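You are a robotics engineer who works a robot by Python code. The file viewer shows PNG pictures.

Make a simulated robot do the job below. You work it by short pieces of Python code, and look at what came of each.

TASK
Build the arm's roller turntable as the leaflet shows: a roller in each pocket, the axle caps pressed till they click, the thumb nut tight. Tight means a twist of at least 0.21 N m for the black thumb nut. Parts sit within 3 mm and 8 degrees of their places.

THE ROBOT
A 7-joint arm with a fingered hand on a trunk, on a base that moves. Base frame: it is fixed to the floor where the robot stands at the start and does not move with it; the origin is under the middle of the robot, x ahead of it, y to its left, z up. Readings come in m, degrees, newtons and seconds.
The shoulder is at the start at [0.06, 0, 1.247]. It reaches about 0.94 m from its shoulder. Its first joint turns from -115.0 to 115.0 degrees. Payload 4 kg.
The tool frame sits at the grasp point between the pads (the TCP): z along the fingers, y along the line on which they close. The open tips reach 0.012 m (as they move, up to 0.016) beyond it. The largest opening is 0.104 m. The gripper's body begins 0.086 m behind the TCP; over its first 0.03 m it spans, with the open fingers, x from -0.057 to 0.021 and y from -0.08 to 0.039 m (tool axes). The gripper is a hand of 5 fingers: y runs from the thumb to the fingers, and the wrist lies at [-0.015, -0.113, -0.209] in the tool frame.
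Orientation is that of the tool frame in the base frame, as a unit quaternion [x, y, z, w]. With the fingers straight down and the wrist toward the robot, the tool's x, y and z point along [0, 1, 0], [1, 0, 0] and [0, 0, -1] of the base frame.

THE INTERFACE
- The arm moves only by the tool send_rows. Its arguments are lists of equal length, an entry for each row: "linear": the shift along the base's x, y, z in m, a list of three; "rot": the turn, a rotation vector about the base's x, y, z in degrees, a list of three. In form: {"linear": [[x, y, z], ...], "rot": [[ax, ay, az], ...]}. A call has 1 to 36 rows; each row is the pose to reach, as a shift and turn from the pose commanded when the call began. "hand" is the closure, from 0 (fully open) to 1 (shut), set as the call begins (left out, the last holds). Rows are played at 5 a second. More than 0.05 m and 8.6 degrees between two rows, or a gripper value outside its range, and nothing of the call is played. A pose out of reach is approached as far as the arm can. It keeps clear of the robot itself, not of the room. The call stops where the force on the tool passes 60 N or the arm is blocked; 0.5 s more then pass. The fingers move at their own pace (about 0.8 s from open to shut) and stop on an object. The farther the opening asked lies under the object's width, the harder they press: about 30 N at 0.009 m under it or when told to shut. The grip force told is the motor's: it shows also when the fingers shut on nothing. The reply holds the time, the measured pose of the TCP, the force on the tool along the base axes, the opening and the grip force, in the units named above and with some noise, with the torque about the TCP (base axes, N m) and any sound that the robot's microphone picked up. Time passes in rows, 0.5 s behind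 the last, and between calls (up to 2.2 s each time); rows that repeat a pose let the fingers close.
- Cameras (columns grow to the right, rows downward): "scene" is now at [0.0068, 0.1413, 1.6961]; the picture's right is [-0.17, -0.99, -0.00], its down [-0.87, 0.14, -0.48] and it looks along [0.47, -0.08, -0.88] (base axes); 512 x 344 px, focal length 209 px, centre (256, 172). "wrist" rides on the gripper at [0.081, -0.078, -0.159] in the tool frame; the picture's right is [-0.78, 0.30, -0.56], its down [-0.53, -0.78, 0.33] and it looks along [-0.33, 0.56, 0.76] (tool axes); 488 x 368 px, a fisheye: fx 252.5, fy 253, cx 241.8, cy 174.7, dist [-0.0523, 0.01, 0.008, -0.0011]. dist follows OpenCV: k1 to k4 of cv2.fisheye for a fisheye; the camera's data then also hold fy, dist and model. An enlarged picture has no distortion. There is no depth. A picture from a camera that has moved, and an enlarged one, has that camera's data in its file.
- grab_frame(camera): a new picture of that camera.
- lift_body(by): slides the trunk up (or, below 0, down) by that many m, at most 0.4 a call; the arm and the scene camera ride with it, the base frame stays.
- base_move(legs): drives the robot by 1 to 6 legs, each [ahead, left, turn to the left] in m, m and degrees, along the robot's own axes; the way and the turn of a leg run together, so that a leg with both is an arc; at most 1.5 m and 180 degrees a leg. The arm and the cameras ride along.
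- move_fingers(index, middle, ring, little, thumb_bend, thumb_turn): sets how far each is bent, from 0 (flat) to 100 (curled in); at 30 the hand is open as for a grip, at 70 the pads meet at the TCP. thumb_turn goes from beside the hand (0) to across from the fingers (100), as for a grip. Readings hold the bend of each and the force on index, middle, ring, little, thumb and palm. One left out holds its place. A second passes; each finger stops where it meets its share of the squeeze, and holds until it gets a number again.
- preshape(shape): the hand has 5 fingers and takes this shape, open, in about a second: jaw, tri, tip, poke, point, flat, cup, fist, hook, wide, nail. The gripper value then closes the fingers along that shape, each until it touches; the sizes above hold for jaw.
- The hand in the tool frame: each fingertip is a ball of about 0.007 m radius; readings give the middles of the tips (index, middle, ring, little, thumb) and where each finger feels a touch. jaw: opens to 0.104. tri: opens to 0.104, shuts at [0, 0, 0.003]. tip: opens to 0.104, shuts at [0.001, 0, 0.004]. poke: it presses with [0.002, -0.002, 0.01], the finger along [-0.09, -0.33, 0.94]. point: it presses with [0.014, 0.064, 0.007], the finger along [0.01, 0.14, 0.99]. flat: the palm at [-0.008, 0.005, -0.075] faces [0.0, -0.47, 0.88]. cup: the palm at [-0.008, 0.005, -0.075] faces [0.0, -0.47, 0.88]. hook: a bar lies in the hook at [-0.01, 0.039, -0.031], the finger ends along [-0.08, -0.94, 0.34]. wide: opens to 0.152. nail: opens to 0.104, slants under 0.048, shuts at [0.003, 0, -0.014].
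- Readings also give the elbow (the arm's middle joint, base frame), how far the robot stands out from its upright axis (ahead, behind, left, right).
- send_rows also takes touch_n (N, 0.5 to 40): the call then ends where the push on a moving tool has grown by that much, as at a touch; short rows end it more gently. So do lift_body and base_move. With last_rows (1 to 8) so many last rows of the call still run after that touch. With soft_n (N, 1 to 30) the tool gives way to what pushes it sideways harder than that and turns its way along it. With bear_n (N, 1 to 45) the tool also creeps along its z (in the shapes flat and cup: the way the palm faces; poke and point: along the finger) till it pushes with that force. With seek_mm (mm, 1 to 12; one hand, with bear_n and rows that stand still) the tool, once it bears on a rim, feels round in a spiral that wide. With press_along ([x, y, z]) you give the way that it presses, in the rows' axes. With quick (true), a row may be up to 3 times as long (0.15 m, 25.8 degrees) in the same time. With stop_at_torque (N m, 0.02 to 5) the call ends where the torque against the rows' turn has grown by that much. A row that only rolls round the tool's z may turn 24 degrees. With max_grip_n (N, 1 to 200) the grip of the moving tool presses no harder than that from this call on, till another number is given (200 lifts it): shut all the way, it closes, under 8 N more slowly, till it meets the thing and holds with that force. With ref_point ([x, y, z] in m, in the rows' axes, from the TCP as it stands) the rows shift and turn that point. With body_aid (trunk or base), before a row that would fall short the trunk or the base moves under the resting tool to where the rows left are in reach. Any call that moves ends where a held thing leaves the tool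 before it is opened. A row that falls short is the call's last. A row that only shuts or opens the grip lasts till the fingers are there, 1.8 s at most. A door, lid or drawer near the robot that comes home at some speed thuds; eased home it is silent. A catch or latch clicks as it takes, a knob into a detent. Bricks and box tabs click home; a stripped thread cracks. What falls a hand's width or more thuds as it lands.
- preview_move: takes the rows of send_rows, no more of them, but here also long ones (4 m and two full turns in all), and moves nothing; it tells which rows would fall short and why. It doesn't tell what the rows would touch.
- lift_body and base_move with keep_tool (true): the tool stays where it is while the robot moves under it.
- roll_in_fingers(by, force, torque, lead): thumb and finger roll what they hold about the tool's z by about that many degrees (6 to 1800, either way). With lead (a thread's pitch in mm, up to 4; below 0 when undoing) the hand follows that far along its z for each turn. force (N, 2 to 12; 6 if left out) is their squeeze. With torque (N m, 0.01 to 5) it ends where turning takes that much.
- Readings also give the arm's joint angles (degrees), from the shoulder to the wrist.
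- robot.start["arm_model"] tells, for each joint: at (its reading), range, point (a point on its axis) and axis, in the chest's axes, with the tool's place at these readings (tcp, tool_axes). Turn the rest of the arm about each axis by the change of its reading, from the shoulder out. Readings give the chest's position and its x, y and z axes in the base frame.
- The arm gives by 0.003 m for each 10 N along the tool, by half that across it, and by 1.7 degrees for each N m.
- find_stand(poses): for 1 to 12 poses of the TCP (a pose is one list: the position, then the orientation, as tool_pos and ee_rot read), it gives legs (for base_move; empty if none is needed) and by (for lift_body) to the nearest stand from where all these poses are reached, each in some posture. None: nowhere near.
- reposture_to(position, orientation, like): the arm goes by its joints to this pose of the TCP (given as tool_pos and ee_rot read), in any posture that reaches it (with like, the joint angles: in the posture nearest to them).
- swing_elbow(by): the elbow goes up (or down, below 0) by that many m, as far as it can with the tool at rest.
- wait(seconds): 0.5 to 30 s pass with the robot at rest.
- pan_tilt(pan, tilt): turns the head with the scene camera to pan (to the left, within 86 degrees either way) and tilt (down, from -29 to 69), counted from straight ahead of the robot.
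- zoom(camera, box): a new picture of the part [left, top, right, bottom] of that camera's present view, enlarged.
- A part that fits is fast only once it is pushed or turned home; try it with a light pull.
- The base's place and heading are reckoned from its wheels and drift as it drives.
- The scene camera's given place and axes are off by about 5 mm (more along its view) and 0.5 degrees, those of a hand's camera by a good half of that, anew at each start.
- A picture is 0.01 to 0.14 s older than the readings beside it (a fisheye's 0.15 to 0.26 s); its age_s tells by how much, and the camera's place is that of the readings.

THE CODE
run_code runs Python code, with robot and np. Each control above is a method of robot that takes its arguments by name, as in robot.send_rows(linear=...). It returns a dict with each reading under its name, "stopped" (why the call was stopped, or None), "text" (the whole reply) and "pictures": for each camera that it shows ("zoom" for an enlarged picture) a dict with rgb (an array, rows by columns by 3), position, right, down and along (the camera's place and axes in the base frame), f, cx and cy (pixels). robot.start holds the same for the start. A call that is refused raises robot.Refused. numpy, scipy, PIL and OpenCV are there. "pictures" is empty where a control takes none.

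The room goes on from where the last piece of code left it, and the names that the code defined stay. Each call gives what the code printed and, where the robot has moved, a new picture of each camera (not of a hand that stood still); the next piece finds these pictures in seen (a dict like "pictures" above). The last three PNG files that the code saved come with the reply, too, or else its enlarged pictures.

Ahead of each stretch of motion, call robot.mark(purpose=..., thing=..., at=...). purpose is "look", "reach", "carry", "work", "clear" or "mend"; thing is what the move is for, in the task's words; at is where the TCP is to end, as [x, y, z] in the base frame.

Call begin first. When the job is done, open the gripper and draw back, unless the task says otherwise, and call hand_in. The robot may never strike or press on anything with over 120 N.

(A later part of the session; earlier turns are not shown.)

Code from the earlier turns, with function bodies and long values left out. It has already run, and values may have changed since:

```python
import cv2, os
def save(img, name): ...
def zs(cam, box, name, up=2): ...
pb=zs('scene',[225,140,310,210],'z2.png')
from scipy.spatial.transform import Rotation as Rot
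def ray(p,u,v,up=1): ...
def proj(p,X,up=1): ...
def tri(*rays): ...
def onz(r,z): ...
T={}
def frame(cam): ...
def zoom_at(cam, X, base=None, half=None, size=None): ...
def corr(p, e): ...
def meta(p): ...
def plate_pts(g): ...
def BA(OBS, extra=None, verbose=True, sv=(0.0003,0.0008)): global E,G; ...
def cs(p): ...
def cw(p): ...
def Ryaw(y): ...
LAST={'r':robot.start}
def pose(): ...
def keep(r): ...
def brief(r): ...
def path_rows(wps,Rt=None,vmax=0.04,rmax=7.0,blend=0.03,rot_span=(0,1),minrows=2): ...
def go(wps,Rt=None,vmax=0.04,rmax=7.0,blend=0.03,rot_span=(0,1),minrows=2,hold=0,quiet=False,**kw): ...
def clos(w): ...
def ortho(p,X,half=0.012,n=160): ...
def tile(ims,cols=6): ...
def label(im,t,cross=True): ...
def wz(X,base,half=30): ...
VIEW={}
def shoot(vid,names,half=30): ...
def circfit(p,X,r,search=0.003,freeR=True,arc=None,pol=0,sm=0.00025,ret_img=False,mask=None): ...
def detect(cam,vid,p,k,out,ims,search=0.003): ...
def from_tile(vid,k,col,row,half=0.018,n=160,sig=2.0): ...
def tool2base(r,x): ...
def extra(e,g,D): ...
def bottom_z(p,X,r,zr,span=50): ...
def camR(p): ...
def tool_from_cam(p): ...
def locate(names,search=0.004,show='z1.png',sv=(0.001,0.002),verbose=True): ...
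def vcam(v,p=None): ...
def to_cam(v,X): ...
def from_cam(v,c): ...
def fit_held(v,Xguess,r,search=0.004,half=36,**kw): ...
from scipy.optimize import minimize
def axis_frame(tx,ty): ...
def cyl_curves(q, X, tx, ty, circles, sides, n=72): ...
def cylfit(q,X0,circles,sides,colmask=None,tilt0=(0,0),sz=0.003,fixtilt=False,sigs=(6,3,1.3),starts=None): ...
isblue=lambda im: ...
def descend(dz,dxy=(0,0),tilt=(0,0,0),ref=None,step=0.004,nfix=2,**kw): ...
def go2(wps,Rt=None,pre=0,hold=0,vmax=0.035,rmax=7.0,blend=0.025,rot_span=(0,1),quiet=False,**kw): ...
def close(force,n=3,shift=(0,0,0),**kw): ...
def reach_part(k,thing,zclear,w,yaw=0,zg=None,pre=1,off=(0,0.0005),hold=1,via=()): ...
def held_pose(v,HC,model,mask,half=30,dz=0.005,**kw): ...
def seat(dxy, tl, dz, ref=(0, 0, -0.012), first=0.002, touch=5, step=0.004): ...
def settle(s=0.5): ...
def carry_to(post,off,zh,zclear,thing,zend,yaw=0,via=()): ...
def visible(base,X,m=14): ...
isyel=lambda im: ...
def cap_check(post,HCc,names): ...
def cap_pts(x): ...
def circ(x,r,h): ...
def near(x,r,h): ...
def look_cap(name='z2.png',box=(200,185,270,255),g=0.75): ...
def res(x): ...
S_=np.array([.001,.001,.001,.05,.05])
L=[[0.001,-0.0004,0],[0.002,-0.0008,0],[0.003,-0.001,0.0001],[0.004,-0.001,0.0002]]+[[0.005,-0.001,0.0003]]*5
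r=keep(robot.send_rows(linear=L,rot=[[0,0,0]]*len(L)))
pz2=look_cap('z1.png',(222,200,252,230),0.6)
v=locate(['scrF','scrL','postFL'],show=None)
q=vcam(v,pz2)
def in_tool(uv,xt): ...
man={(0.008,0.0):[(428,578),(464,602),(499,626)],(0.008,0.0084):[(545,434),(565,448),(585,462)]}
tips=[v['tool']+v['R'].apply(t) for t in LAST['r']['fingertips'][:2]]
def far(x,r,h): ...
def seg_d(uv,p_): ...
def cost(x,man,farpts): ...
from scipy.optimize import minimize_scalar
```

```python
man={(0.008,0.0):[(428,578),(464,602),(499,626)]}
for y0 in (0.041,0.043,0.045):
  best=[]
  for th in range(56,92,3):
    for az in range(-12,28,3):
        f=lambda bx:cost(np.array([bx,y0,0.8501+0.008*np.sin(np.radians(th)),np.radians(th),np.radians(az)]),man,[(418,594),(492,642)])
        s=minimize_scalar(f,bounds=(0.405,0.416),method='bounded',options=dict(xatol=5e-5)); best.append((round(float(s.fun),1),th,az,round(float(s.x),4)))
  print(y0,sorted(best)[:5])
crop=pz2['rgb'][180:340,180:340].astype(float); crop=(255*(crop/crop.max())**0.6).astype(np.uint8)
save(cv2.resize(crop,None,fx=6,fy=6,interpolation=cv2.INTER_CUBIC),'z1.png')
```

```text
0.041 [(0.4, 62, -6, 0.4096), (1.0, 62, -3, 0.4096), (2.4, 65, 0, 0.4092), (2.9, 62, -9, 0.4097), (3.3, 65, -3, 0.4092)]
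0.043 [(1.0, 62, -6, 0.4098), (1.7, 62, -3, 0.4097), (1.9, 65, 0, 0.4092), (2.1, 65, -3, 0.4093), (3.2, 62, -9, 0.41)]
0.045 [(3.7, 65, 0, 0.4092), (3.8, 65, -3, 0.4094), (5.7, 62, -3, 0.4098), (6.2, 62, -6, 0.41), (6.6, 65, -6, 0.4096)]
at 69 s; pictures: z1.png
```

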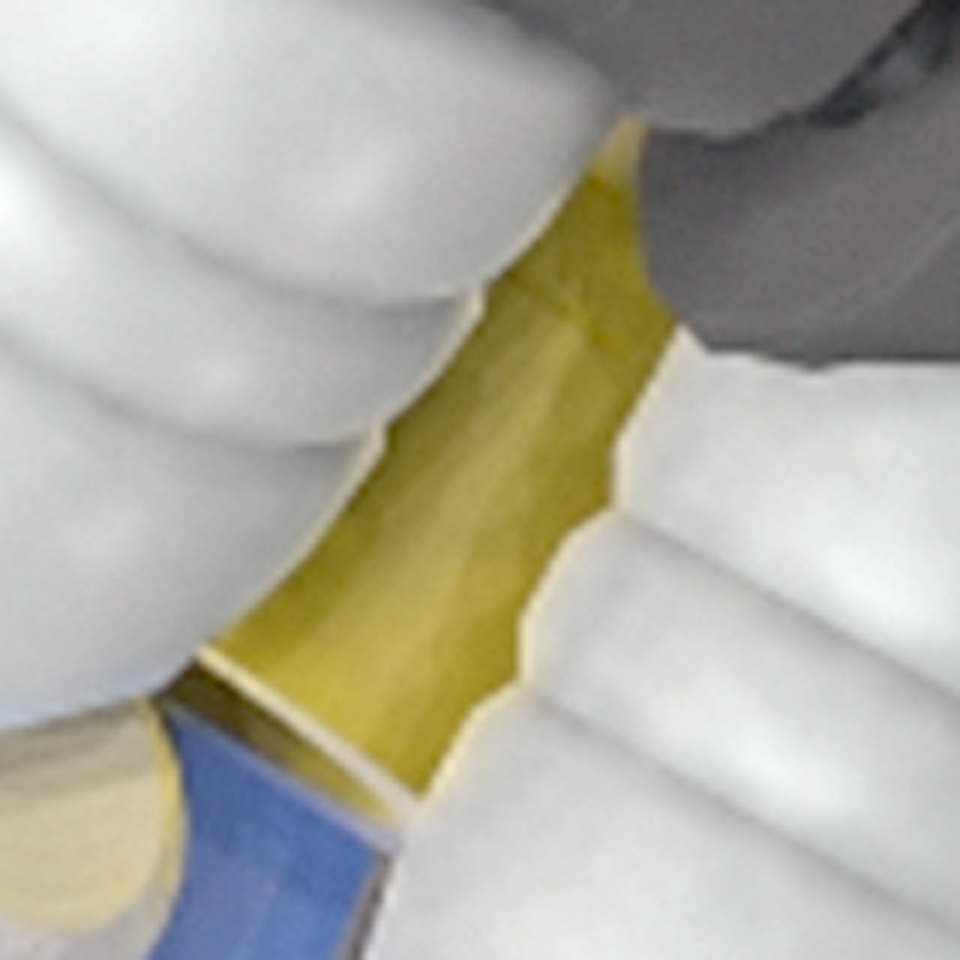

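```python
ref=[0.008,-0.002,-0.018]
print(robot.preview_move(linear=[[-0.0063,0,0.0015]],rot=[[0,-20,0]])['text'])
robot.mark(purpose='mend',thing='yellow axle cap',at=[0.4005,0.045,0.867])
n=6; L=[[-0.0006*i/n,0.0003*i/n,0] for i in range(1,n+1)]; Q=[[0,-11*i/n,0] for i in range(1,n+1)]
L+=[L[-1]]*4; Q+=[Q[-1]]*4
r=keep(robot.send_rows(linear=L,rot=Q,ref_point=ref)); brief(r); print(r['fingertips'],r['bend'])
pz2=look_cap('z1.png',(222,200,252,230),0.6)
v=locate(['scrF','scrL','postFL'],show=None)
print([v['tool']+v['R'].apply(t) for t in LAST['r']['fingertips'][:2]],[v['tool']+v['R'].apply(t) for t in LAST['r'].get('touch',[])[:2] if t is not None])
```

```text
every row is in reach
fingertips at the last pose, as now bent (base frame): [[0.403, 0.053, 0.868], [0.398, 0.035, 0.868], [0.368, 0.02, 0.922], [0.365, 0.009, 0.926], [0.377, 0.043, 0.855]]
t 71.4 pos [0.4016 0.0459 0.8648] rot [  0.   -15.77   0.08] F [0.0, 0.0, 0.4] M [-0.02, -0.03, -0.02] w 0.0158 gf 0.1 ff [0.1, 0.1, 0.1, 0.1, 0.0, 0.1] stopped None
    mean force : [-0.19, -0.34, 0.48]
    joints allow a turn about the tool's z of : [20.0, -350.0]
[[0.0077, 0.0025, 0.0022], [-0.0089, 0.0006, 0.0018], [-0.0246, -0.0063, -0.0618], [-0.036, -0.0064, -0.0671], [-0.0024, -0.0265, 0.0028]] [71.0, 72.0, 99.0, 100.0, 58.0, 100.0]
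view 30 {'scrF': 0.2, 'scrL': 0.2, 'postFL': 0.2}
  reply [0.4016, 0.0459, 0.8648] cam-given [0.4012 0.0458 0.8645] [ -0.03 -15.82   0.21] pnp [0.4017 0.0445 0.8655] [ -0.06 -15.85   0.18]
[array([0.4047, 0.0522, 0.8641]), array([0.4028, 0.0356, 0.864 ])] []
at 71 s; pictures: scene, wrist, z1.png
```

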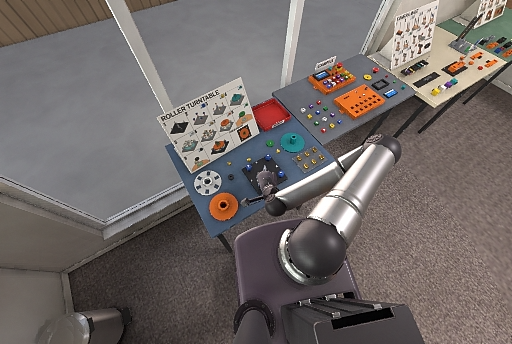

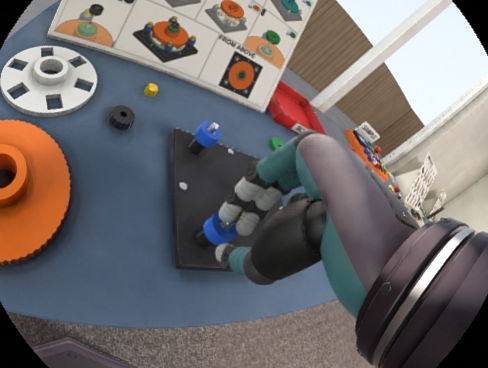

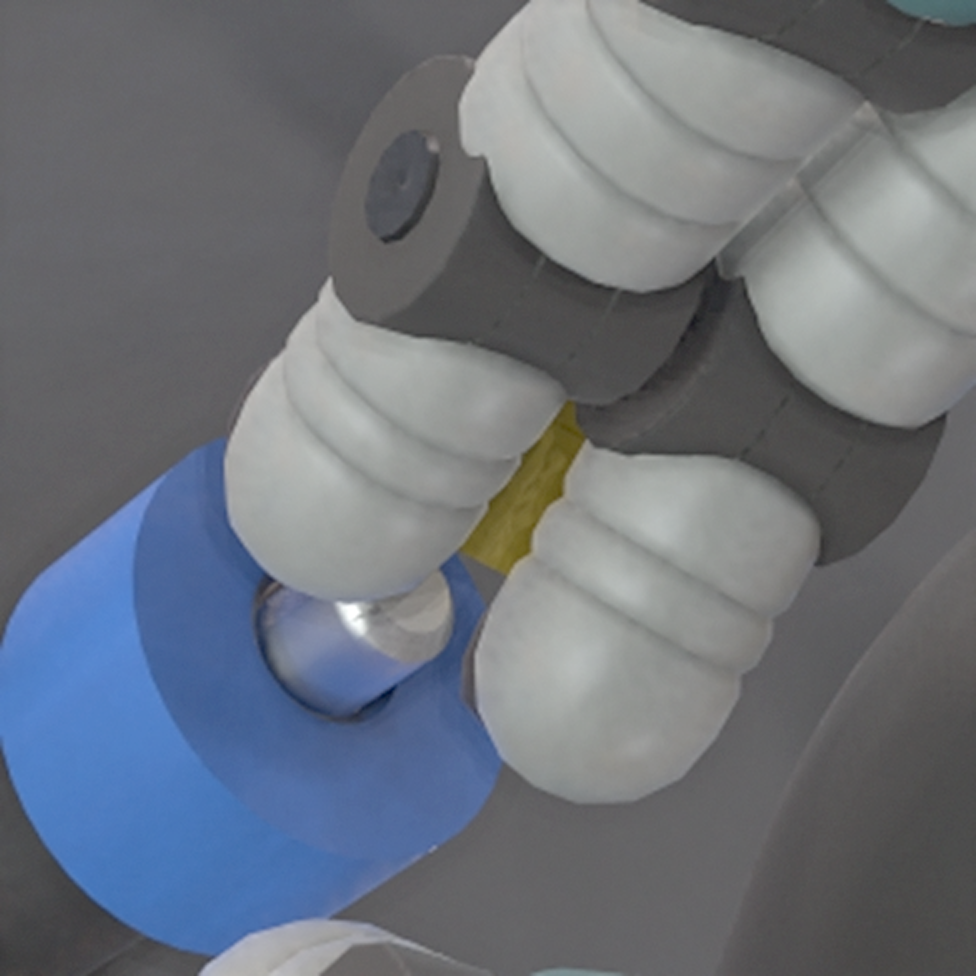

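```python
r=keep(robot.wait(seconds=0.6)); print(r['text'])
bs,_=frame('scene')
p=zoom_at('scene',np.array([0.45,0.03,0.83]),cs(bs))
save(cv2.resize(p['rgb'],None,fx=2,fy=2,interpolation=cv2.INTER_CUBIC),'z2.png')
pz2=look_cap('z1.png',(170,130,320,280),0.7)
```

```text
time_s: 72.0
tool_pos: [0.4015, 0.0459, 0.8649]
ee_rot: [0.699, 0.702, 0.097, 0.097]
ft_force: [0.1, -0.4, 0.0]
mean force: [-0.16, 0.08, -0.08]
moment: [-0.01, 0.01, 0.03]
gripper_width: 0.0158
gripper_force: 0.0
shape: fingers
bend: [71.0, 72.0, 99.0, 100.0, 58.0, 100.0]
finger forces: [0.0, 0.0, 0.1, 0.1, 0.0, 0.0]
fingertips: [[0.0077, 0.0025, 0.0022], [-0.0089, 0.0006, 0.0018], [-0.0246, -0.0063, -0.0618], [-0.036, -0.0064, -0.0671], [-0.0024, -0.0265, 0.0028]]
joint angles: [50.6, 95.4, 37.7, 134.0, -8.8, -78.5, -60.8]
elbow: [0.2827, -0.2691, 1.2135]
trunk travel left (down, up): [-0.823, 0.167]
robot x, y, heading: [0.0024, 0.0007, 0.1]
stands out: [0.437, 0.276, 0.276, 0.348]
chest position: [0.0019, -0.0001, 1.2435]
chest axes: [[1.0, 0.0, -0.0011], [0.0, 1.0, 0.0001], [0.0011, -0.0001, 1.0]]
head pan, tilt: [-9.5, 61.3]
at 72 s; pictures: scene, wrist, z2.png, z1.png
```

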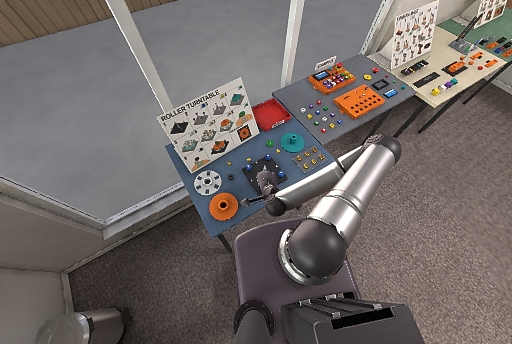

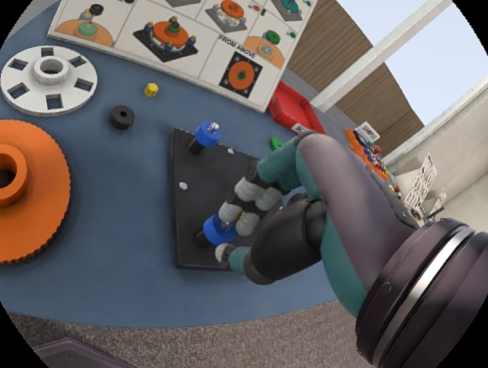

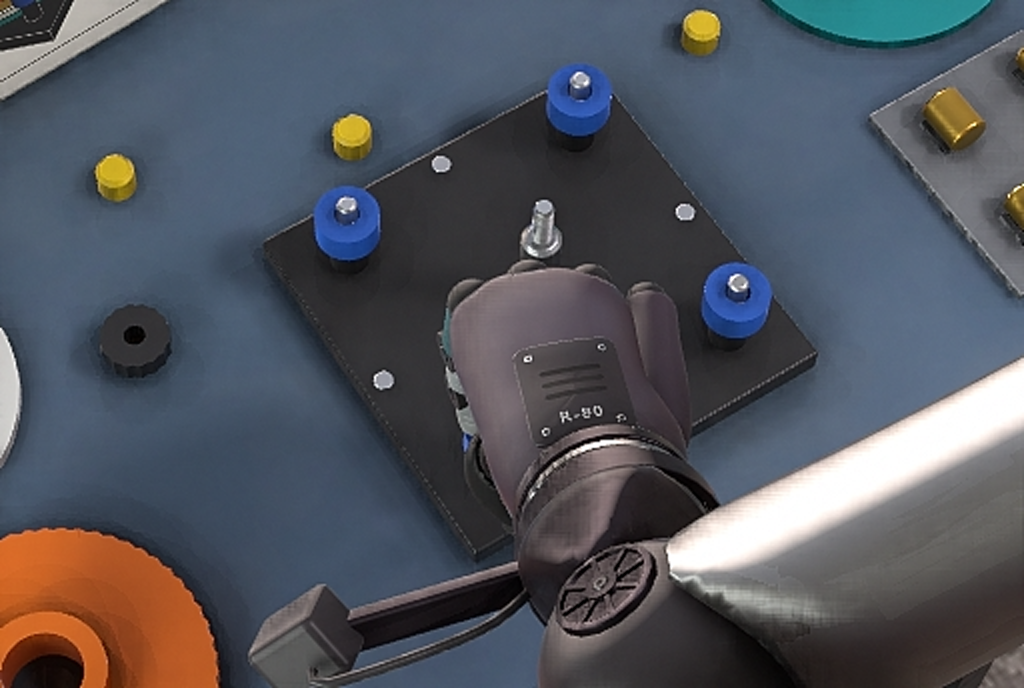

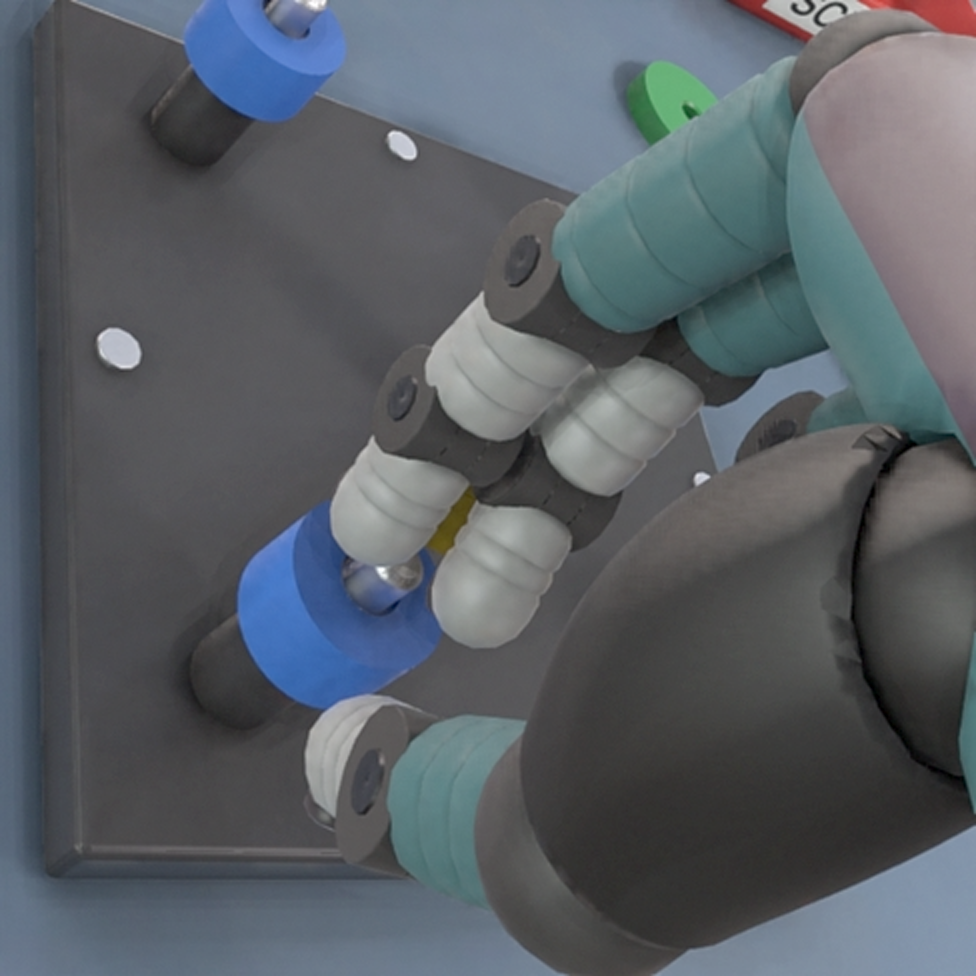

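```python
v=locate(['scrF','scrL','postFL'],show=None)
acc=[]
pz2=robot.zoom(camera='wrist',box=[222,200,252,230])['pictures']['zoom']
crop=pz2['rgb'][180:340,180:340].astype(float); crop=(255*(crop/crop.max())**0.6).astype(np.uint8)
save(cv2.resize(crop,None,fx=6,fy=6,interpolation=cv2.INTER_CUBIC),'z1.png')
q=vcam(v,pz2)
for uv in [(460,552),(505,575),(550,425),(570,402)]:
    print(uv,[onz(ray(q,*uv,up=2),z).round(4) for z in (0.8145,0.8225,0.8305,0.85,0.86)])
print(q['position'])
```

```text
view 31 {'scrF': 0.1, 'scrL': 0.1, 'postFL': 0.2}
  reply [0.4015, 0.0459, 0.8649] cam-given [0.4012 0.0458 0.8646] [ -0.03 -15.81   0.22] pnp [0.4016 0.0444 0.8655] [ -0.05 -15.83   0.2 ]
(460, 552) [array([0.4482, 0.0158, 0.8145]), array([0.4411, 0.0205, 0.8225]), array([0.4339, 0.0252, 0.8305]), array([0.4165, 0.0367, 0.85  ]), array([0.4076, 0.0426, 0.86  ])]
(505, 575) [array([0.4486, 0.0116, 0.8145]), array([0.4414, 0.0165, 0.8225]), array([0.4343, 0.0214, 0.8305]), array([0.4168, 0.0334, 0.85  ]), array([0.4079, 0.0395, 0.86  ])]
(550, 425) [array([0.4639, 0.0101, 0.8145]), array([0.4561, 0.0151, 0.8225]), array([0.4483, 0.02  , 0.8305]), array([0.4292, 0.0321, 0.85  ]), array([0.4195, 0.0383, 0.86  ])]
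(570, 402) [array([0.4672, 0.0087, 0.8145]), array([0.4592, 0.0137, 0.8225]), array([0.4513, 0.0187, 0.8305]), array([0.4318, 0.031 , 0.85  ]), array([0.4219, 0.0373, 0.86  ])]
[0.2837 0.1245 0.9988]
at 72 s; pictures: z1.png
```

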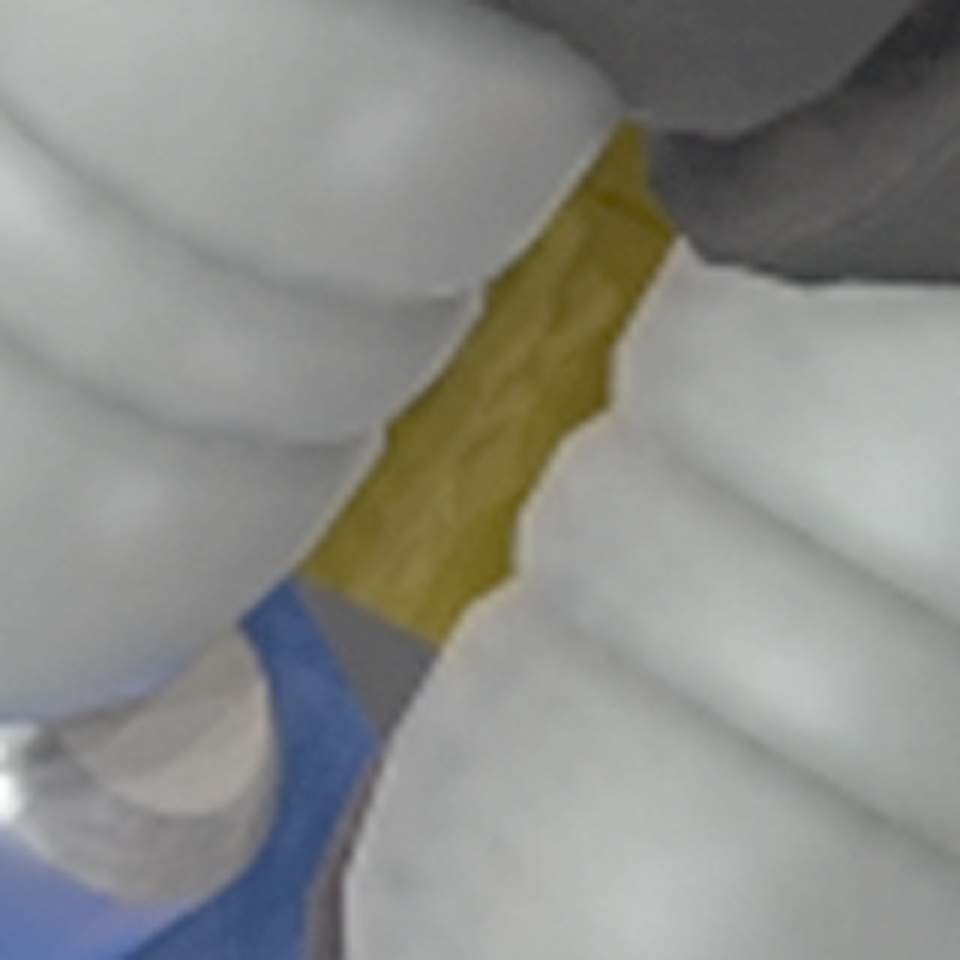

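```python
c6=lambda pts:[((u/6+180)*2,(w/6+180)*2) for u,w in pts]
man={(0.008,0.0):c6([(300,577),(370,610),(440,646)]),(0.008,0.0084):c6([(590,190),(635,212),(676,234)])}
for y0 in (0.037,0.039,0.041,0.043,0.045):
  best=[]
  for th in range(30,66,3):
    for az in range(-24,28,4):
        f=lambda bx:cost(np.array([bx,y0,0.8501+0.008*np.sin(np.radians(th)),np.radians(th),np.radians(az)]),man,None)
        s=minimize_scalar(f,bounds=(0.405,0.42),method='bounded',options=dict(xatol=5e-5))
        lo=np.array([s.x,y0])+0.008*np.cos(np.radians(th))*np.array([np.cos(np.radians(az)),np.sin(np.radians(az))])
        best.append((round(float(s.fun),1),th,az,round(float(s.x),4),round(float(np.linalg.norm(lo-[0.4057,0.0442])),4)))
  print(y0,sorted(best)[:5])
print([v['tool']+v['R'].apply(t) for t in LAST['r']['fingertips']])
```

```text
0.037 [(0.8, 51, 8, 0.4114, 0.0125), (0.8, 54, 8, 0.4108, 0.0117), (0.9, 51, 12, 0.4117, 0.0126), (1.0, 54, 4, 0.4105, 0.0117), (1.1, 48, 12, 0.4124, 0.0134)]
0.039 [(0.5, 51, 8, 0.4111, 0.0113), (0.5, 54, 8, 0.4104, 0.0104), (0.8, 48, 12, 0.4121, 0.0123), (0.8, 51, 12, 0.4113, 0.0114), (0.8, 54, 4, 0.4102, 0.0104)]
0.041 [(0.4, 51, 8, 0.4108, 0.0104), (0.4, 54, 8, 0.4101, 0.0094), (0.6, 48, 8, 0.4116, 0.0115), (0.6, 57, 8, 0.4094, 0.0084), (0.8, 48, 12, 0.4117, 0.0114)]
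0.043 [(0.4, 51, 8, 0.4106, 0.0099), (0.4, 54, 8, 0.4098, 0.0088), (0.6, 48, 8, 0.4113, 0.0109), (0.7, 57, 8, 0.4091, 0.0078), (1.0, 51, 12, 0.4105, 0.0098)]
0.045 [(0.9, 48, 8, 0.411, 0.0107), (0.9, 51, 8, 0.4103, 0.0097), (1.6, 48, 4, 0.4112, 0.0109), (1.6, 54, 8, 0.4096, 0.0087), (2.0, 45, 4, 0.412, 0.012)]
[array([0.4046, 0.0521, 0.8641]), array([0.4027, 0.0355, 0.864 ]), array([0.3788, 0.0198, 0.9233]), array([0.3773, 0.0084, 0.9284]), array([0.3769, 0.0419, 0.8556])]
at 72 s; pictures: none, as the robot has not moved
```

```python
robot.mark(purpose='mend',thing='yellow axle cap',at=[0.395,0.046,0.892])
L=[[-0.0005,0,0.0004],[-0.001,0,0.0009],[-0.0017,0,0.0016],[-0.0025,0,0.0028],[-0.0035,0,0.005],[-0.0045,0,0.009],[-0.0055,0,0.015],[-0.006,0,0.022],[-0.0065,0,0.027]]
Q=[[0,0,0]]*6+[[0,2,0],[0,5,0],[0,8,0]]
L+=[L[-1]]*4; Q+=[Q[-1]]*4
r=keep(robot.send_rows(linear=L,rot=Q)); brief(r)
pz2=look_cap('z1.png',(185,190,255,260),0.8)
v=locate(['scrF','scrL','postFL'],show=None)
```

```text
t 75.1 pos [0.3947 0.0443 0.8934] rot [-0.16 -7.95  0.24] F [-0.9, 0.0, 0.3] M [0.03, -0.02, 0.03] w 0.0157 gf 0.1 ff [0.0, 0.1, 0.0, 0.0, 0.1, 0.1] stopped None
    mean force : [0.09, -0.09, -0.1]
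    joints allow a turn about the tool's z of : [40.0, -350.0]
view 32 {'scrF': 0.8, 'scrL': 0.3, 'postFL': 0.4}
  reply [0.3947, 0.0443, 0.8934] cam-given [0.3934 0.0436 0.892 ] [-0.39 -7.94  0.11] pnp [0.3952 0.0439 0.8923] [-0.37 -7.97  0.17]
at 75 s; pictures: scene, wrist, z1.png
```

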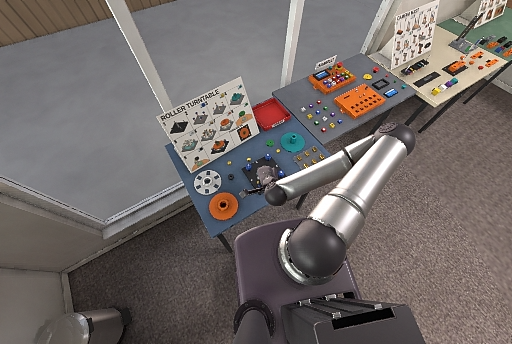

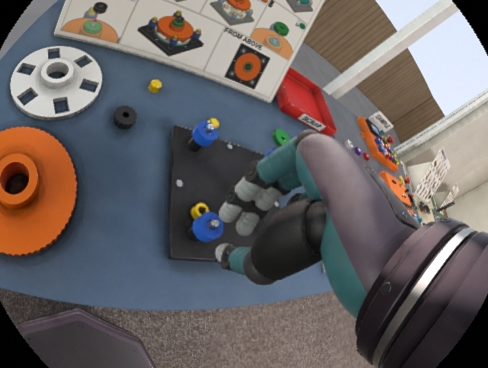

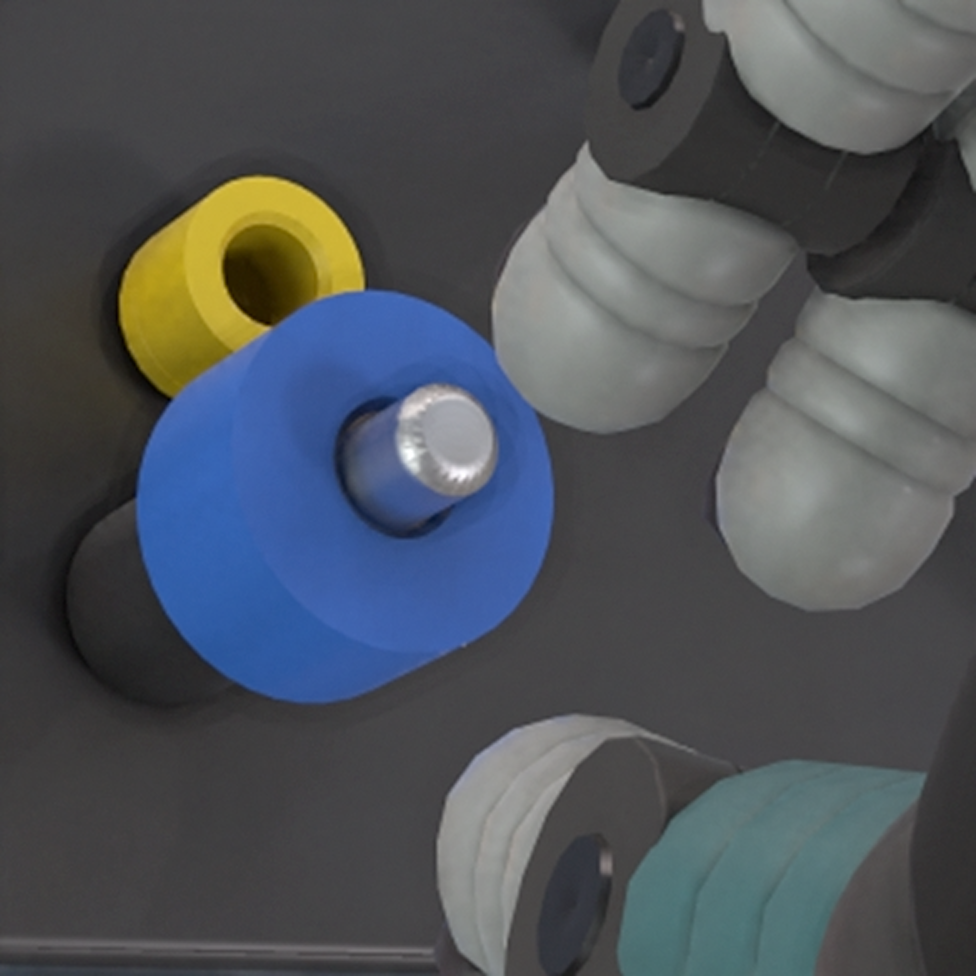

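```python
q=vcam(v,pz2)
X0=onz(ray(q,274,267,2),0.8274); print(X0)
Xc,rr,vis=circfit(q,X0,0.008,search=0.002,sm=0.00015,mask=lambda im:isblue(im)); print(Xc,rr,bottom_z(q,Xc,rr,(0.81,0.826),span=25))
T['yd']=Xc.copy()
def Rlean(yaw,lam):  # lam>0: hand body leans toward tool +x (index side)
    return Ryaw(yaw)*Rot.from_euler('y',-lam,degrees=True)
print(Rlean(90,50).apply([0,0,-1]))
p0,Rc=pose()
def prev(seq):
    p0,Rc=pose()
    r=robot.preview_move(linear=[list(map(float,np.array(X)-p0)) for X,R in seq],rot=[list(map(float,(R*Rc.inv()).as_rotvec(degrees=True))) for X,R in seq]); print(r['text'])
prev([([0.42,0.044,0.90],Rlean(90,50)),([0.43,0.044,0.825],Rlean(90,50))])
prev([([0.42,0.044,0.90],Rlean(90,50)),([0.40,0.13,0.90],Rlean(90,0)),([0.40,0.13,0.815],Rlean(90,-35))])
prev([([0.42,0.044,0.90],Rlean(90,50)),([0.40,0.13,0.815],Rlean(90,52)),([0.40,0.13,0.90],Rlean(90,0)),([0.406,0.044,0.865],Rlean(90,-38))])
print(LAST['r']['joint angles'])
```

```text
[0.4285 0.0501 0.8274]
[0.4282 0.0498 0.8274] 0.007994017773383636 [(np.float64(0.8165), np.float64(1.0))]
[-0.766   0.      0.6428]
every row is in reach
fingertips at the last pose, as now bent (base frame): [[0.427, 0.048, 0.816], [0.438, 0.046, 0.829], [0.4, 0.039, 0.883], [0.403, 0.038, 0.895], [0.434, 0.019, 0.823]]
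every row is in reach
fingertips at the last pose, as now bent (base frame): [[0.393, 0.134, 0.817], [0.407, 0.132, 0.807], [0.457, 0.125, 0.85], [0.469, 0.124, 0.848], [0.401, 0.105, 0.81]]
every row is in reach
fingertips at the last pose, as now bent (base frame): [[0.399, 0.048, 0.867], [0.413, 0.046, 0.857], [0.465, 0.039, 0.897], [0.477, 0.038, 0.894], [0.406, 0.019, 0.86]]
[51.4, 87.5, 46.5, 138.0, 8.9, -72.6, -65.6]
at 75 s; pictures: scene, wrist
```

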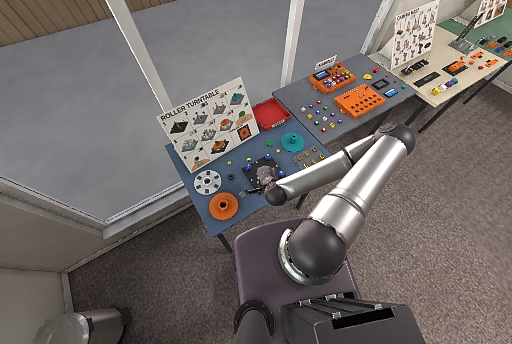

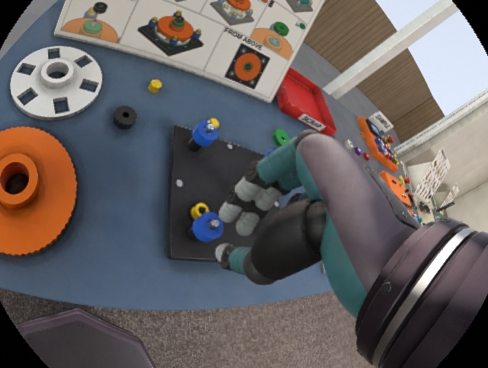

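```python
# table's near edge from the start picture
print(onz(ray(cs(pb),430,686,2),0.802),onz(ray(cs(pb),1020,322,2),0.802))
prev([([0.428,0.05,0.88],Rlean(90,-12)),([0.428,0.05,0.826],Rlean(90,-12)),([0.41,0.10,0.89],Rlean(90,20)),([0.385,0.135,0.812],Rlean(90,66))])
prev([([0.428,0.05,0.88],Rlean(90,-12)),([0.385,0.135,0.812],Rlean(90,-25)),([0.40,0.10,0.89],Rlean(90,20)),([0.406,0.044,0.862],Rlean(90,65))])
robot.mark(purpose='mend',thing='yellow axle cap',at=[0.4282,0.0498,0.826])
r=keep(robot.preshape(shape='tip')); print(r['fingertips'])
r=go2([[0.41,0.047,0.90],[0.432,0.05,0.875]],Rlean(90,-12),hand=clos(0.032),hold=4,rmax=8); print(r['fingertips'],r['joint angles'])
pz2=look_cap('z1.png',(150,120,330,300),0.8)
bs,_=frame('scene')
p=zoom_at('scene',np.array([0.43,0.03,0.9]),cs(bs)); save(cv2.resize(p['rgb'],None,fx=2,fy=2,interpolation=cv2.INTER_CUBIC),'z2.png')
```

```text
[0.3058 0.0703 0.802 ] [ 0.4438 -0.2548  0.802 ]
every row is in reach
fingertips at the last pose, as now bent (base frame): [[0.384, 0.139, 0.803], [0.391, 0.137, 0.818], [0.339, 0.13, 0.859], [0.339, 0.129, 0.871], [0.389, 0.11, 0.811]]
every row is in reach
fingertips at the last pose, as now bent (base frame): [[0.405, 0.048, 0.853], [0.412, 0.046, 0.868], [0.361, 0.039, 0.91], [0.361, 0.038, 0.922], [0.41, 0.019, 0.861]]
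[[0.0014, 0.055, 0.0039], [-0.0093, -0.005, -0.0436], [-0.0247, -0.005, -0.0577], [-0.0357, -0.0089, -0.0629], [-0.0004, -0.058, 0.0019]]
t 80.2 pos [0.4324 0.0507 0.8733] rot [ 9.37  9.91 89.39] F [0.6, -0.2, -0.6] M [0.0, -0.01, 0.01] w 0.0335 gf 0.0 ff [0.1, 0.0, 0.1, 0.1, 0.0, 0.1] stopped None
    mean force : [0.12, 0.04, -0.03]
    joints allow a turn about the tool's z of : [360.0, -140.0]
[[0.0005, 0.0226, 0.0037], [-0.0084, -0.0041, -0.047], [-0.0251, -0.0062, -0.0545], [-0.037, -0.0075, -0.0601], [0.0003, -0.0241, 0.0025]] [38.4, 72.8, 39.0, 96.6, -8.6, 39.3, -94.8]
at 80 s; pictures: scene, wrist, z1.png, z2.png
```

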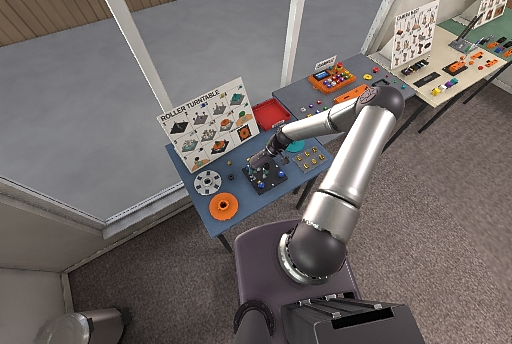

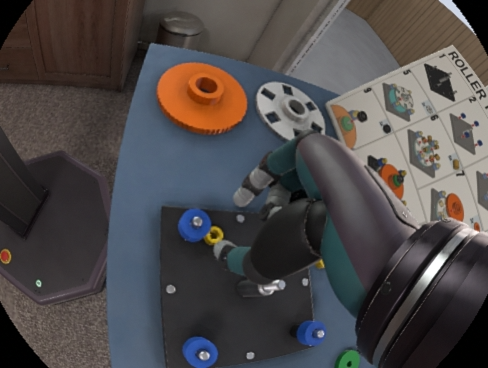

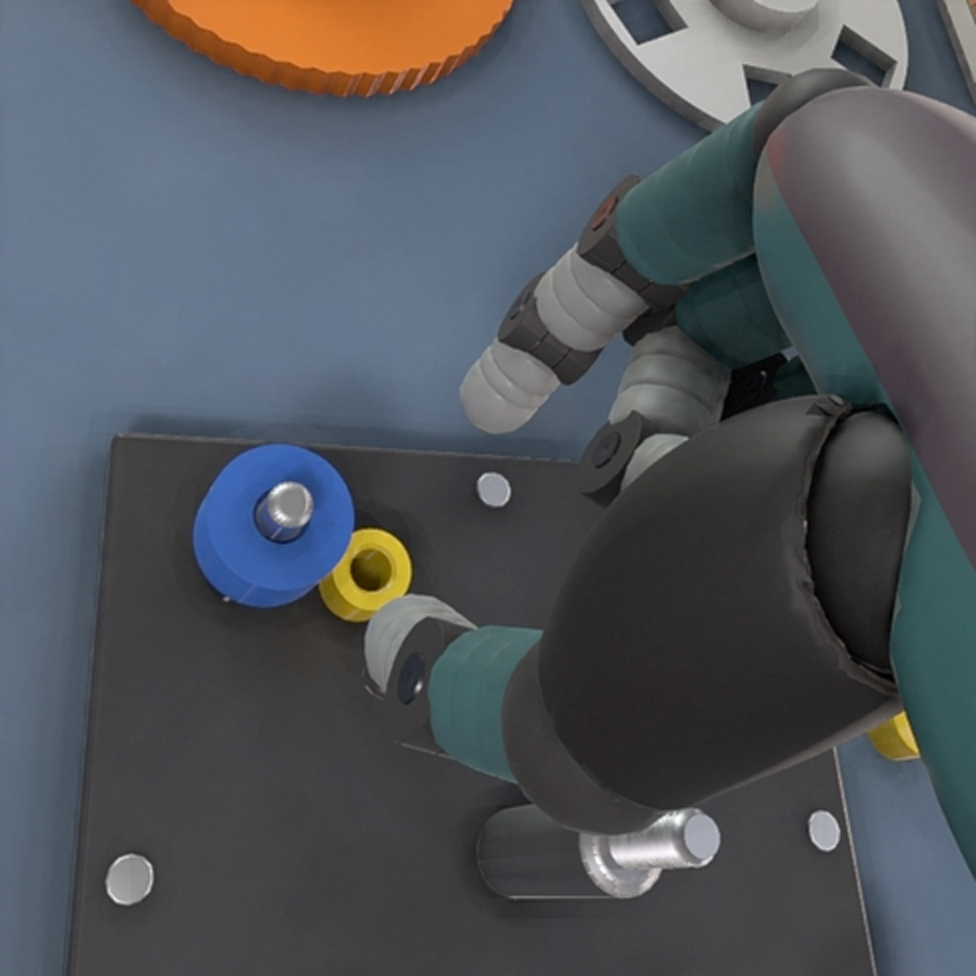

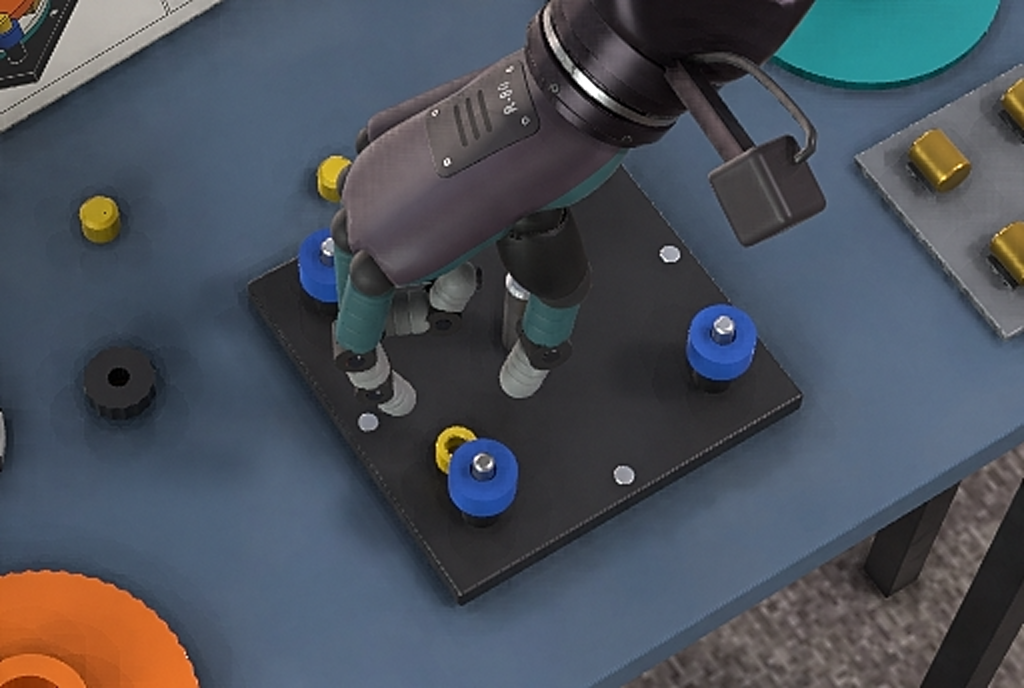

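```python
v=locate(['scrL','scrN','scrF','scrR','postNL','postNR','postFR'],show='z1.png')
q=vcam(v,pz2)
Xc2,rr,vis=circfit(q,T['yd'],0.008,search=0.002,sm=0.00015,mask=lambda im:isblue(im)); print(Xc2,rr)
for i in sorted(VIEW):
    w=VIEW[i]
    if 'tool' in w:
        t0,_=tool_from_cam(w['base']); print(i,((w['tool']-t0)*1000).round(1),((w['tool']-np.array(w['r']['tool_pos']))*1000).round(1),w['res'].round(1))
im=cv2.resize(pz2['rgb'],None,fx=2,fy=2,interpolation=cv2.INTER_CUBIC)
for t in LAST['r']['fingertips']:
    X=v['tool']+v['R'].apply(t); uv=proj(q,X,2)[0]; d=(X-q['position'])@q['along']
    cv2.circle(im,(int(uv[0]),int(uv[1])),int(0.007*q['f']*2/d),(255,0,0),1)
save(im[300:800,300:800],'z2.png')
def in_tool(uv,xt):
    o,d=ray(q,*uv,up=2); o=v['R'].inv().apply(o-v['tool']); d=v['R'].inv().apply(d)
    return o+d*(xt-o[0])/d[0]
print('mid DIP',in_tool((606,448),-0.002),'mid PIP',in_tool((650,320),-0.003),'idx DIP',in_tool((519,312),0.009),'idx PIP',in_tool((603,212),0.013))
```

```text
view 33 {'scrN': 0.3, 'scrF': 0.2, 'postNL': 0.3, 'postFR': 0.4}
  reply [0.4324, 0.0507, 0.8733] cam-given [0.4327 0.0511 0.873 ] [ 9.36  9.83 89.45] pnp [0.4315 0.0509 0.8738] [ 9.47  9.87 89.33]
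[0.4285 0.0493 0.8274] 0.00799757450976785
11 [-0.4 -0.2  0.1] [-1.4 -0.1  0.5] [0.2 0.1 0.3 0.4 0.2 0.5 0.6]
12 [-1.2  0.2  3.1] [-1.3 -1.   2. ] [0.3 0.  0.4 0.1 0.2 0.4 0.3 0.2 0.4]
13 [-1.2  0.2  3.1] [-1.3 -1.   2. ] [0.3 0.  0.4 0.1 0.2 0.4 0.2 0.2 0.3]
14 [-0.8 -0.4  0.6] [-1.3 -0.9  0.7] [0.3 1.  0.2 0.5]
15 [-0.6 -2.8  0.6] [-2.3 -1.9  0.2] [0.3 0.6 0.1]
16 [ 0.8 -0.5  1.4] [-0.3 -1.4  1.7] [0.6 0.1 0.4 0.2]
17 [-0.3 -0.8  0.3] [-1.4 -1.6  0.6] [0.4 0.1 0.4 0.3]
18 [-0.7  2.2 -1.3] [-2.   1.6 -1.9] [12.3 31.   0.6  0.4]
19 [ 0.  -0.6  0.5] [-1.8 -2.2 -0.6] [19.9  0.1  1.7  0.4]
20 [0.2 0.5 0.7] [-1.4 -0.5  0.8] [0.2 0.3 0.3]
21 [-0.7 -0.3  2.3] [-0.9 -1.7  0.9] [0.4 1. ]
22 [ 0.1 -0.6 -0.2] [ 0.  -1.7  0.6] [0.2 0.1 0.3]
23 [-0.  -0.5  1. ] [-0.4 -0.4  2. ] [0.2 0.3 0.2]
24 [ 0.9 -1.5  1.1] [ 0.  -2.3  0.4] [0.1 0.1 0.1]
25 [0.6 0.6 0.6] [-0.9 -1.   0.1] [0.2 0.2 0.2]
26 [ 0.7 -0.1  0.8] [-0.7 -1.6  0.3] [0.2 0.2 0.3]
27 [ 0.5 -0.4  0.3] [-1.2 -1.2 -0.5] [0.4 0.  0.8]
28 [-0.5 -0.   0.3] [ 1.3 -0.8 -0.2] [0.4 0.5 0.1]
29 [ 1.2 -0.3  0.8] [ 1.1 -1.1 -0.4] [0.3 0.1 0.6]
30 [ 0.5 -1.3  1. ] [ 0.1 -1.4  0.7] [0.2 0.2 0.2]
31 [ 0.5 -1.4  0.9] [ 0.1 -1.5  0.6] [0.1 0.1 0.2]
32 [1.8 0.3 0.3] [ 0.5 -0.4 -1.1] [0.8 0.3 0.4]
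33 [-1.2 -0.2  0.9] [-0.9  0.2  0.5] [0.3 0.2 0.3 0.4]
mid DIP [-0.002   0.0034 -0.0311] mid PIP [-0.003   0.0274 -0.0316] idx DIP [ 0.009   0.0293 -0.0106] idx PIP [ 0.013   0.0366 -0.0352]
at 80 s; pictures: z1.png, z2.png
```

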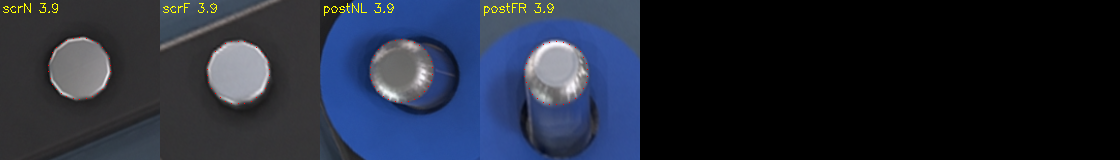

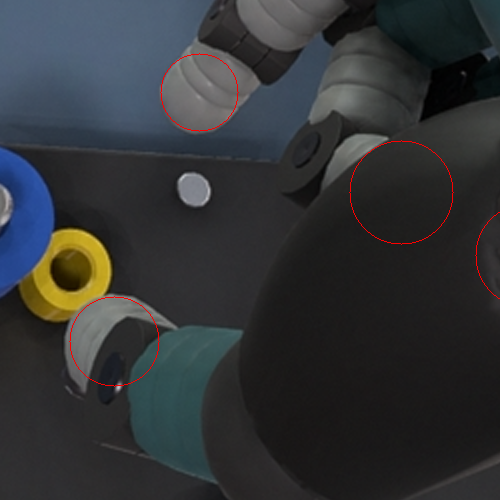

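```python
PIN=np.array([0.0004,-0.0005,0.0035])
Rg=Rlean(90,-12)
Pw=np.array([0.4284,0.0495,0.8232]); tcp=Pw-Rg.apply(PIN); d=tcp-v['tool']; print(tcp,d)
_,Rc=pose(); rv=(Rg*v['R'].inv()).as_rotvec(degrees=True)
robot.mark(purpose='mend',thing='yellow axle cap',at=tcp.tolist())
n=11; L=[[d[0]*min(1,i/8),d[1]*min(1,i/4),d[2]*i/n] for i in range(1,n+1)]; Q=[list(rv*min(1,i/4)) for i in range(1,n+1)]
L+=[L[-1]]*4; Q+=[Q[-1]]*4
r=keep(robot.send_rows(linear=np.array(L).tolist(),rot=np.array(Q).tolist(),touch_n=3)); brief(r)
v=locate(['scrL','scrN','scrF','scrR','postNL','postNR','postFR'],show=None)
print('pinch centre',v['tool']+v['R'].apply(PIN))
pz2=look_cap('z1.png',(185,160,295,280),0.8)
```

```text
[0.4295 0.05   0.8265] [-0.0019 -0.0009 -0.0473]
t 83.4 pos [0.431  0.0483 0.8256] rot [ 9.37  9.19 89.42] F [0.6, 0.8, 0.4] M [-0.03, -0.01, -0.04] w 0.0335 gf 0.1 ff [0.1, 0.1, 0.1, 0.0, 0.0, 0.0] stopped None
    mean force : [0.1, 0.18, -0.32]
    joints allow a turn about the tool's z of : [360.0, -130.0]
view 34 {'scrN': 0.1}
  reply [0.431, 0.0483, 0.8256] cam-given [0.4313 0.0493 0.8262] [ 9.43  9.14 89.49] pnp [0.4299 0.0502 0.8264] [ 9.46  9.15 89.49]
pinch centre [0.4287 0.0497 0.823 ]
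at 83 s; pictures: scene, wrist, z1.png
```

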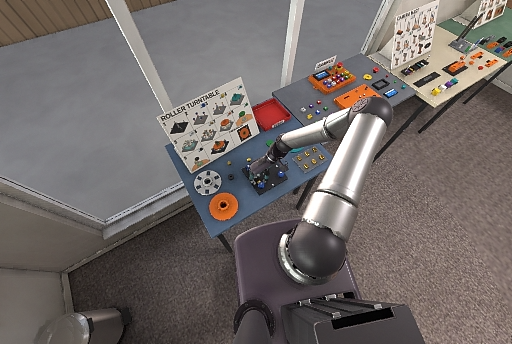

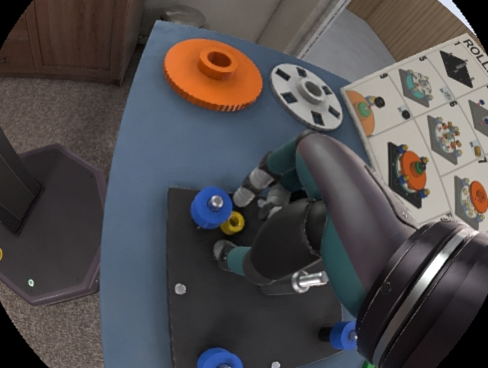

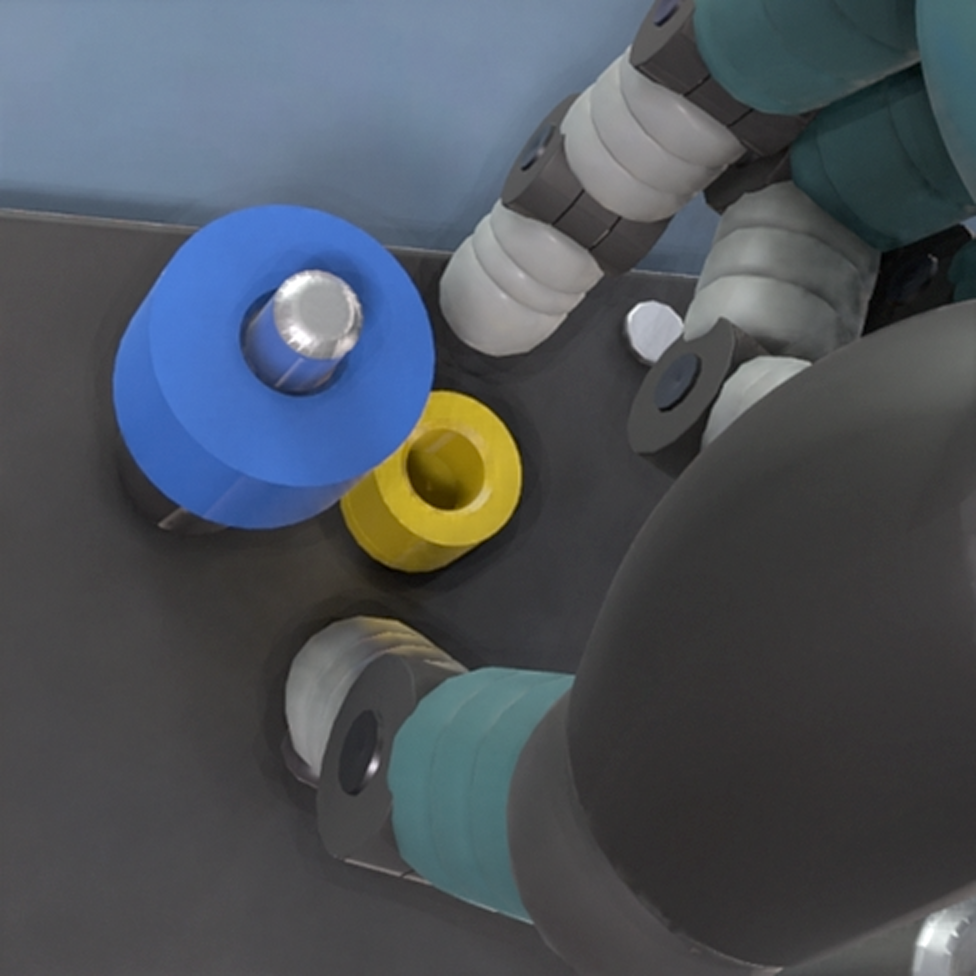

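```python
r=close(7.5,n=7,shift=(0,0,-0.0005)); print(r['fingertips'])
pz2=look_cap('z1.png',(195,180,275,260),0.8)
v=locate(['scrL','scrN','scrF','scrR','postNL','postNR','postFR'],show=None)
q=vcam(v,pz2); Xc2,rr,vis=circfit(q,T['yd'],0.008,search=0.002,sm=0.00015,mask=lambda im:isblue(im)); print(Xc2,rr,'in tool',v['R'].inv().apply(Xc2-v['tool']))
```

```text
t 86.0 pos [0.431  0.0483 0.8257] rot [ 9.37  9.19 89.42] F [0.6, -0.1, -0.3] M [0.0, 0.02, 0.0] w 0.0113 gf 7.3 ff [6.6, 0.0, 0.0, 0.0, 6.5, 0.0] stopped None
    mean force : [-0.24, 0.07, 0.16]
    touch : [[0.0008, 0.0074, 0.0037], None, None, None, [0.001, -0.0088, 0.0032]]
    joints allow a turn about the tool's z of : [360.0, -130.0]
[[0.0002, 0.0109, 0.0045], [-0.0076, -0.0032, -0.0581], [-0.0251, -0.0043, -0.0656], [-0.0372, -0.0069, -0.0712], [0.001, -0.0143, 0.0029]]
view 35 {'scrN': 0.1}
  reply [0.431, 0.0483, 0.8257] cam-given [0.4314 0.0493 0.8263] [ 9.43  9.14 89.48] pnp [0.4299 0.0502 0.8265] [ 9.46  9.15 89.48]
[0.4282 0.0479 0.8274] 0.007856685445108293 in tool [ 0.0018 -0.0023 -0.0006]
at 86 s; pictures: scene, wrist, z1.png
```

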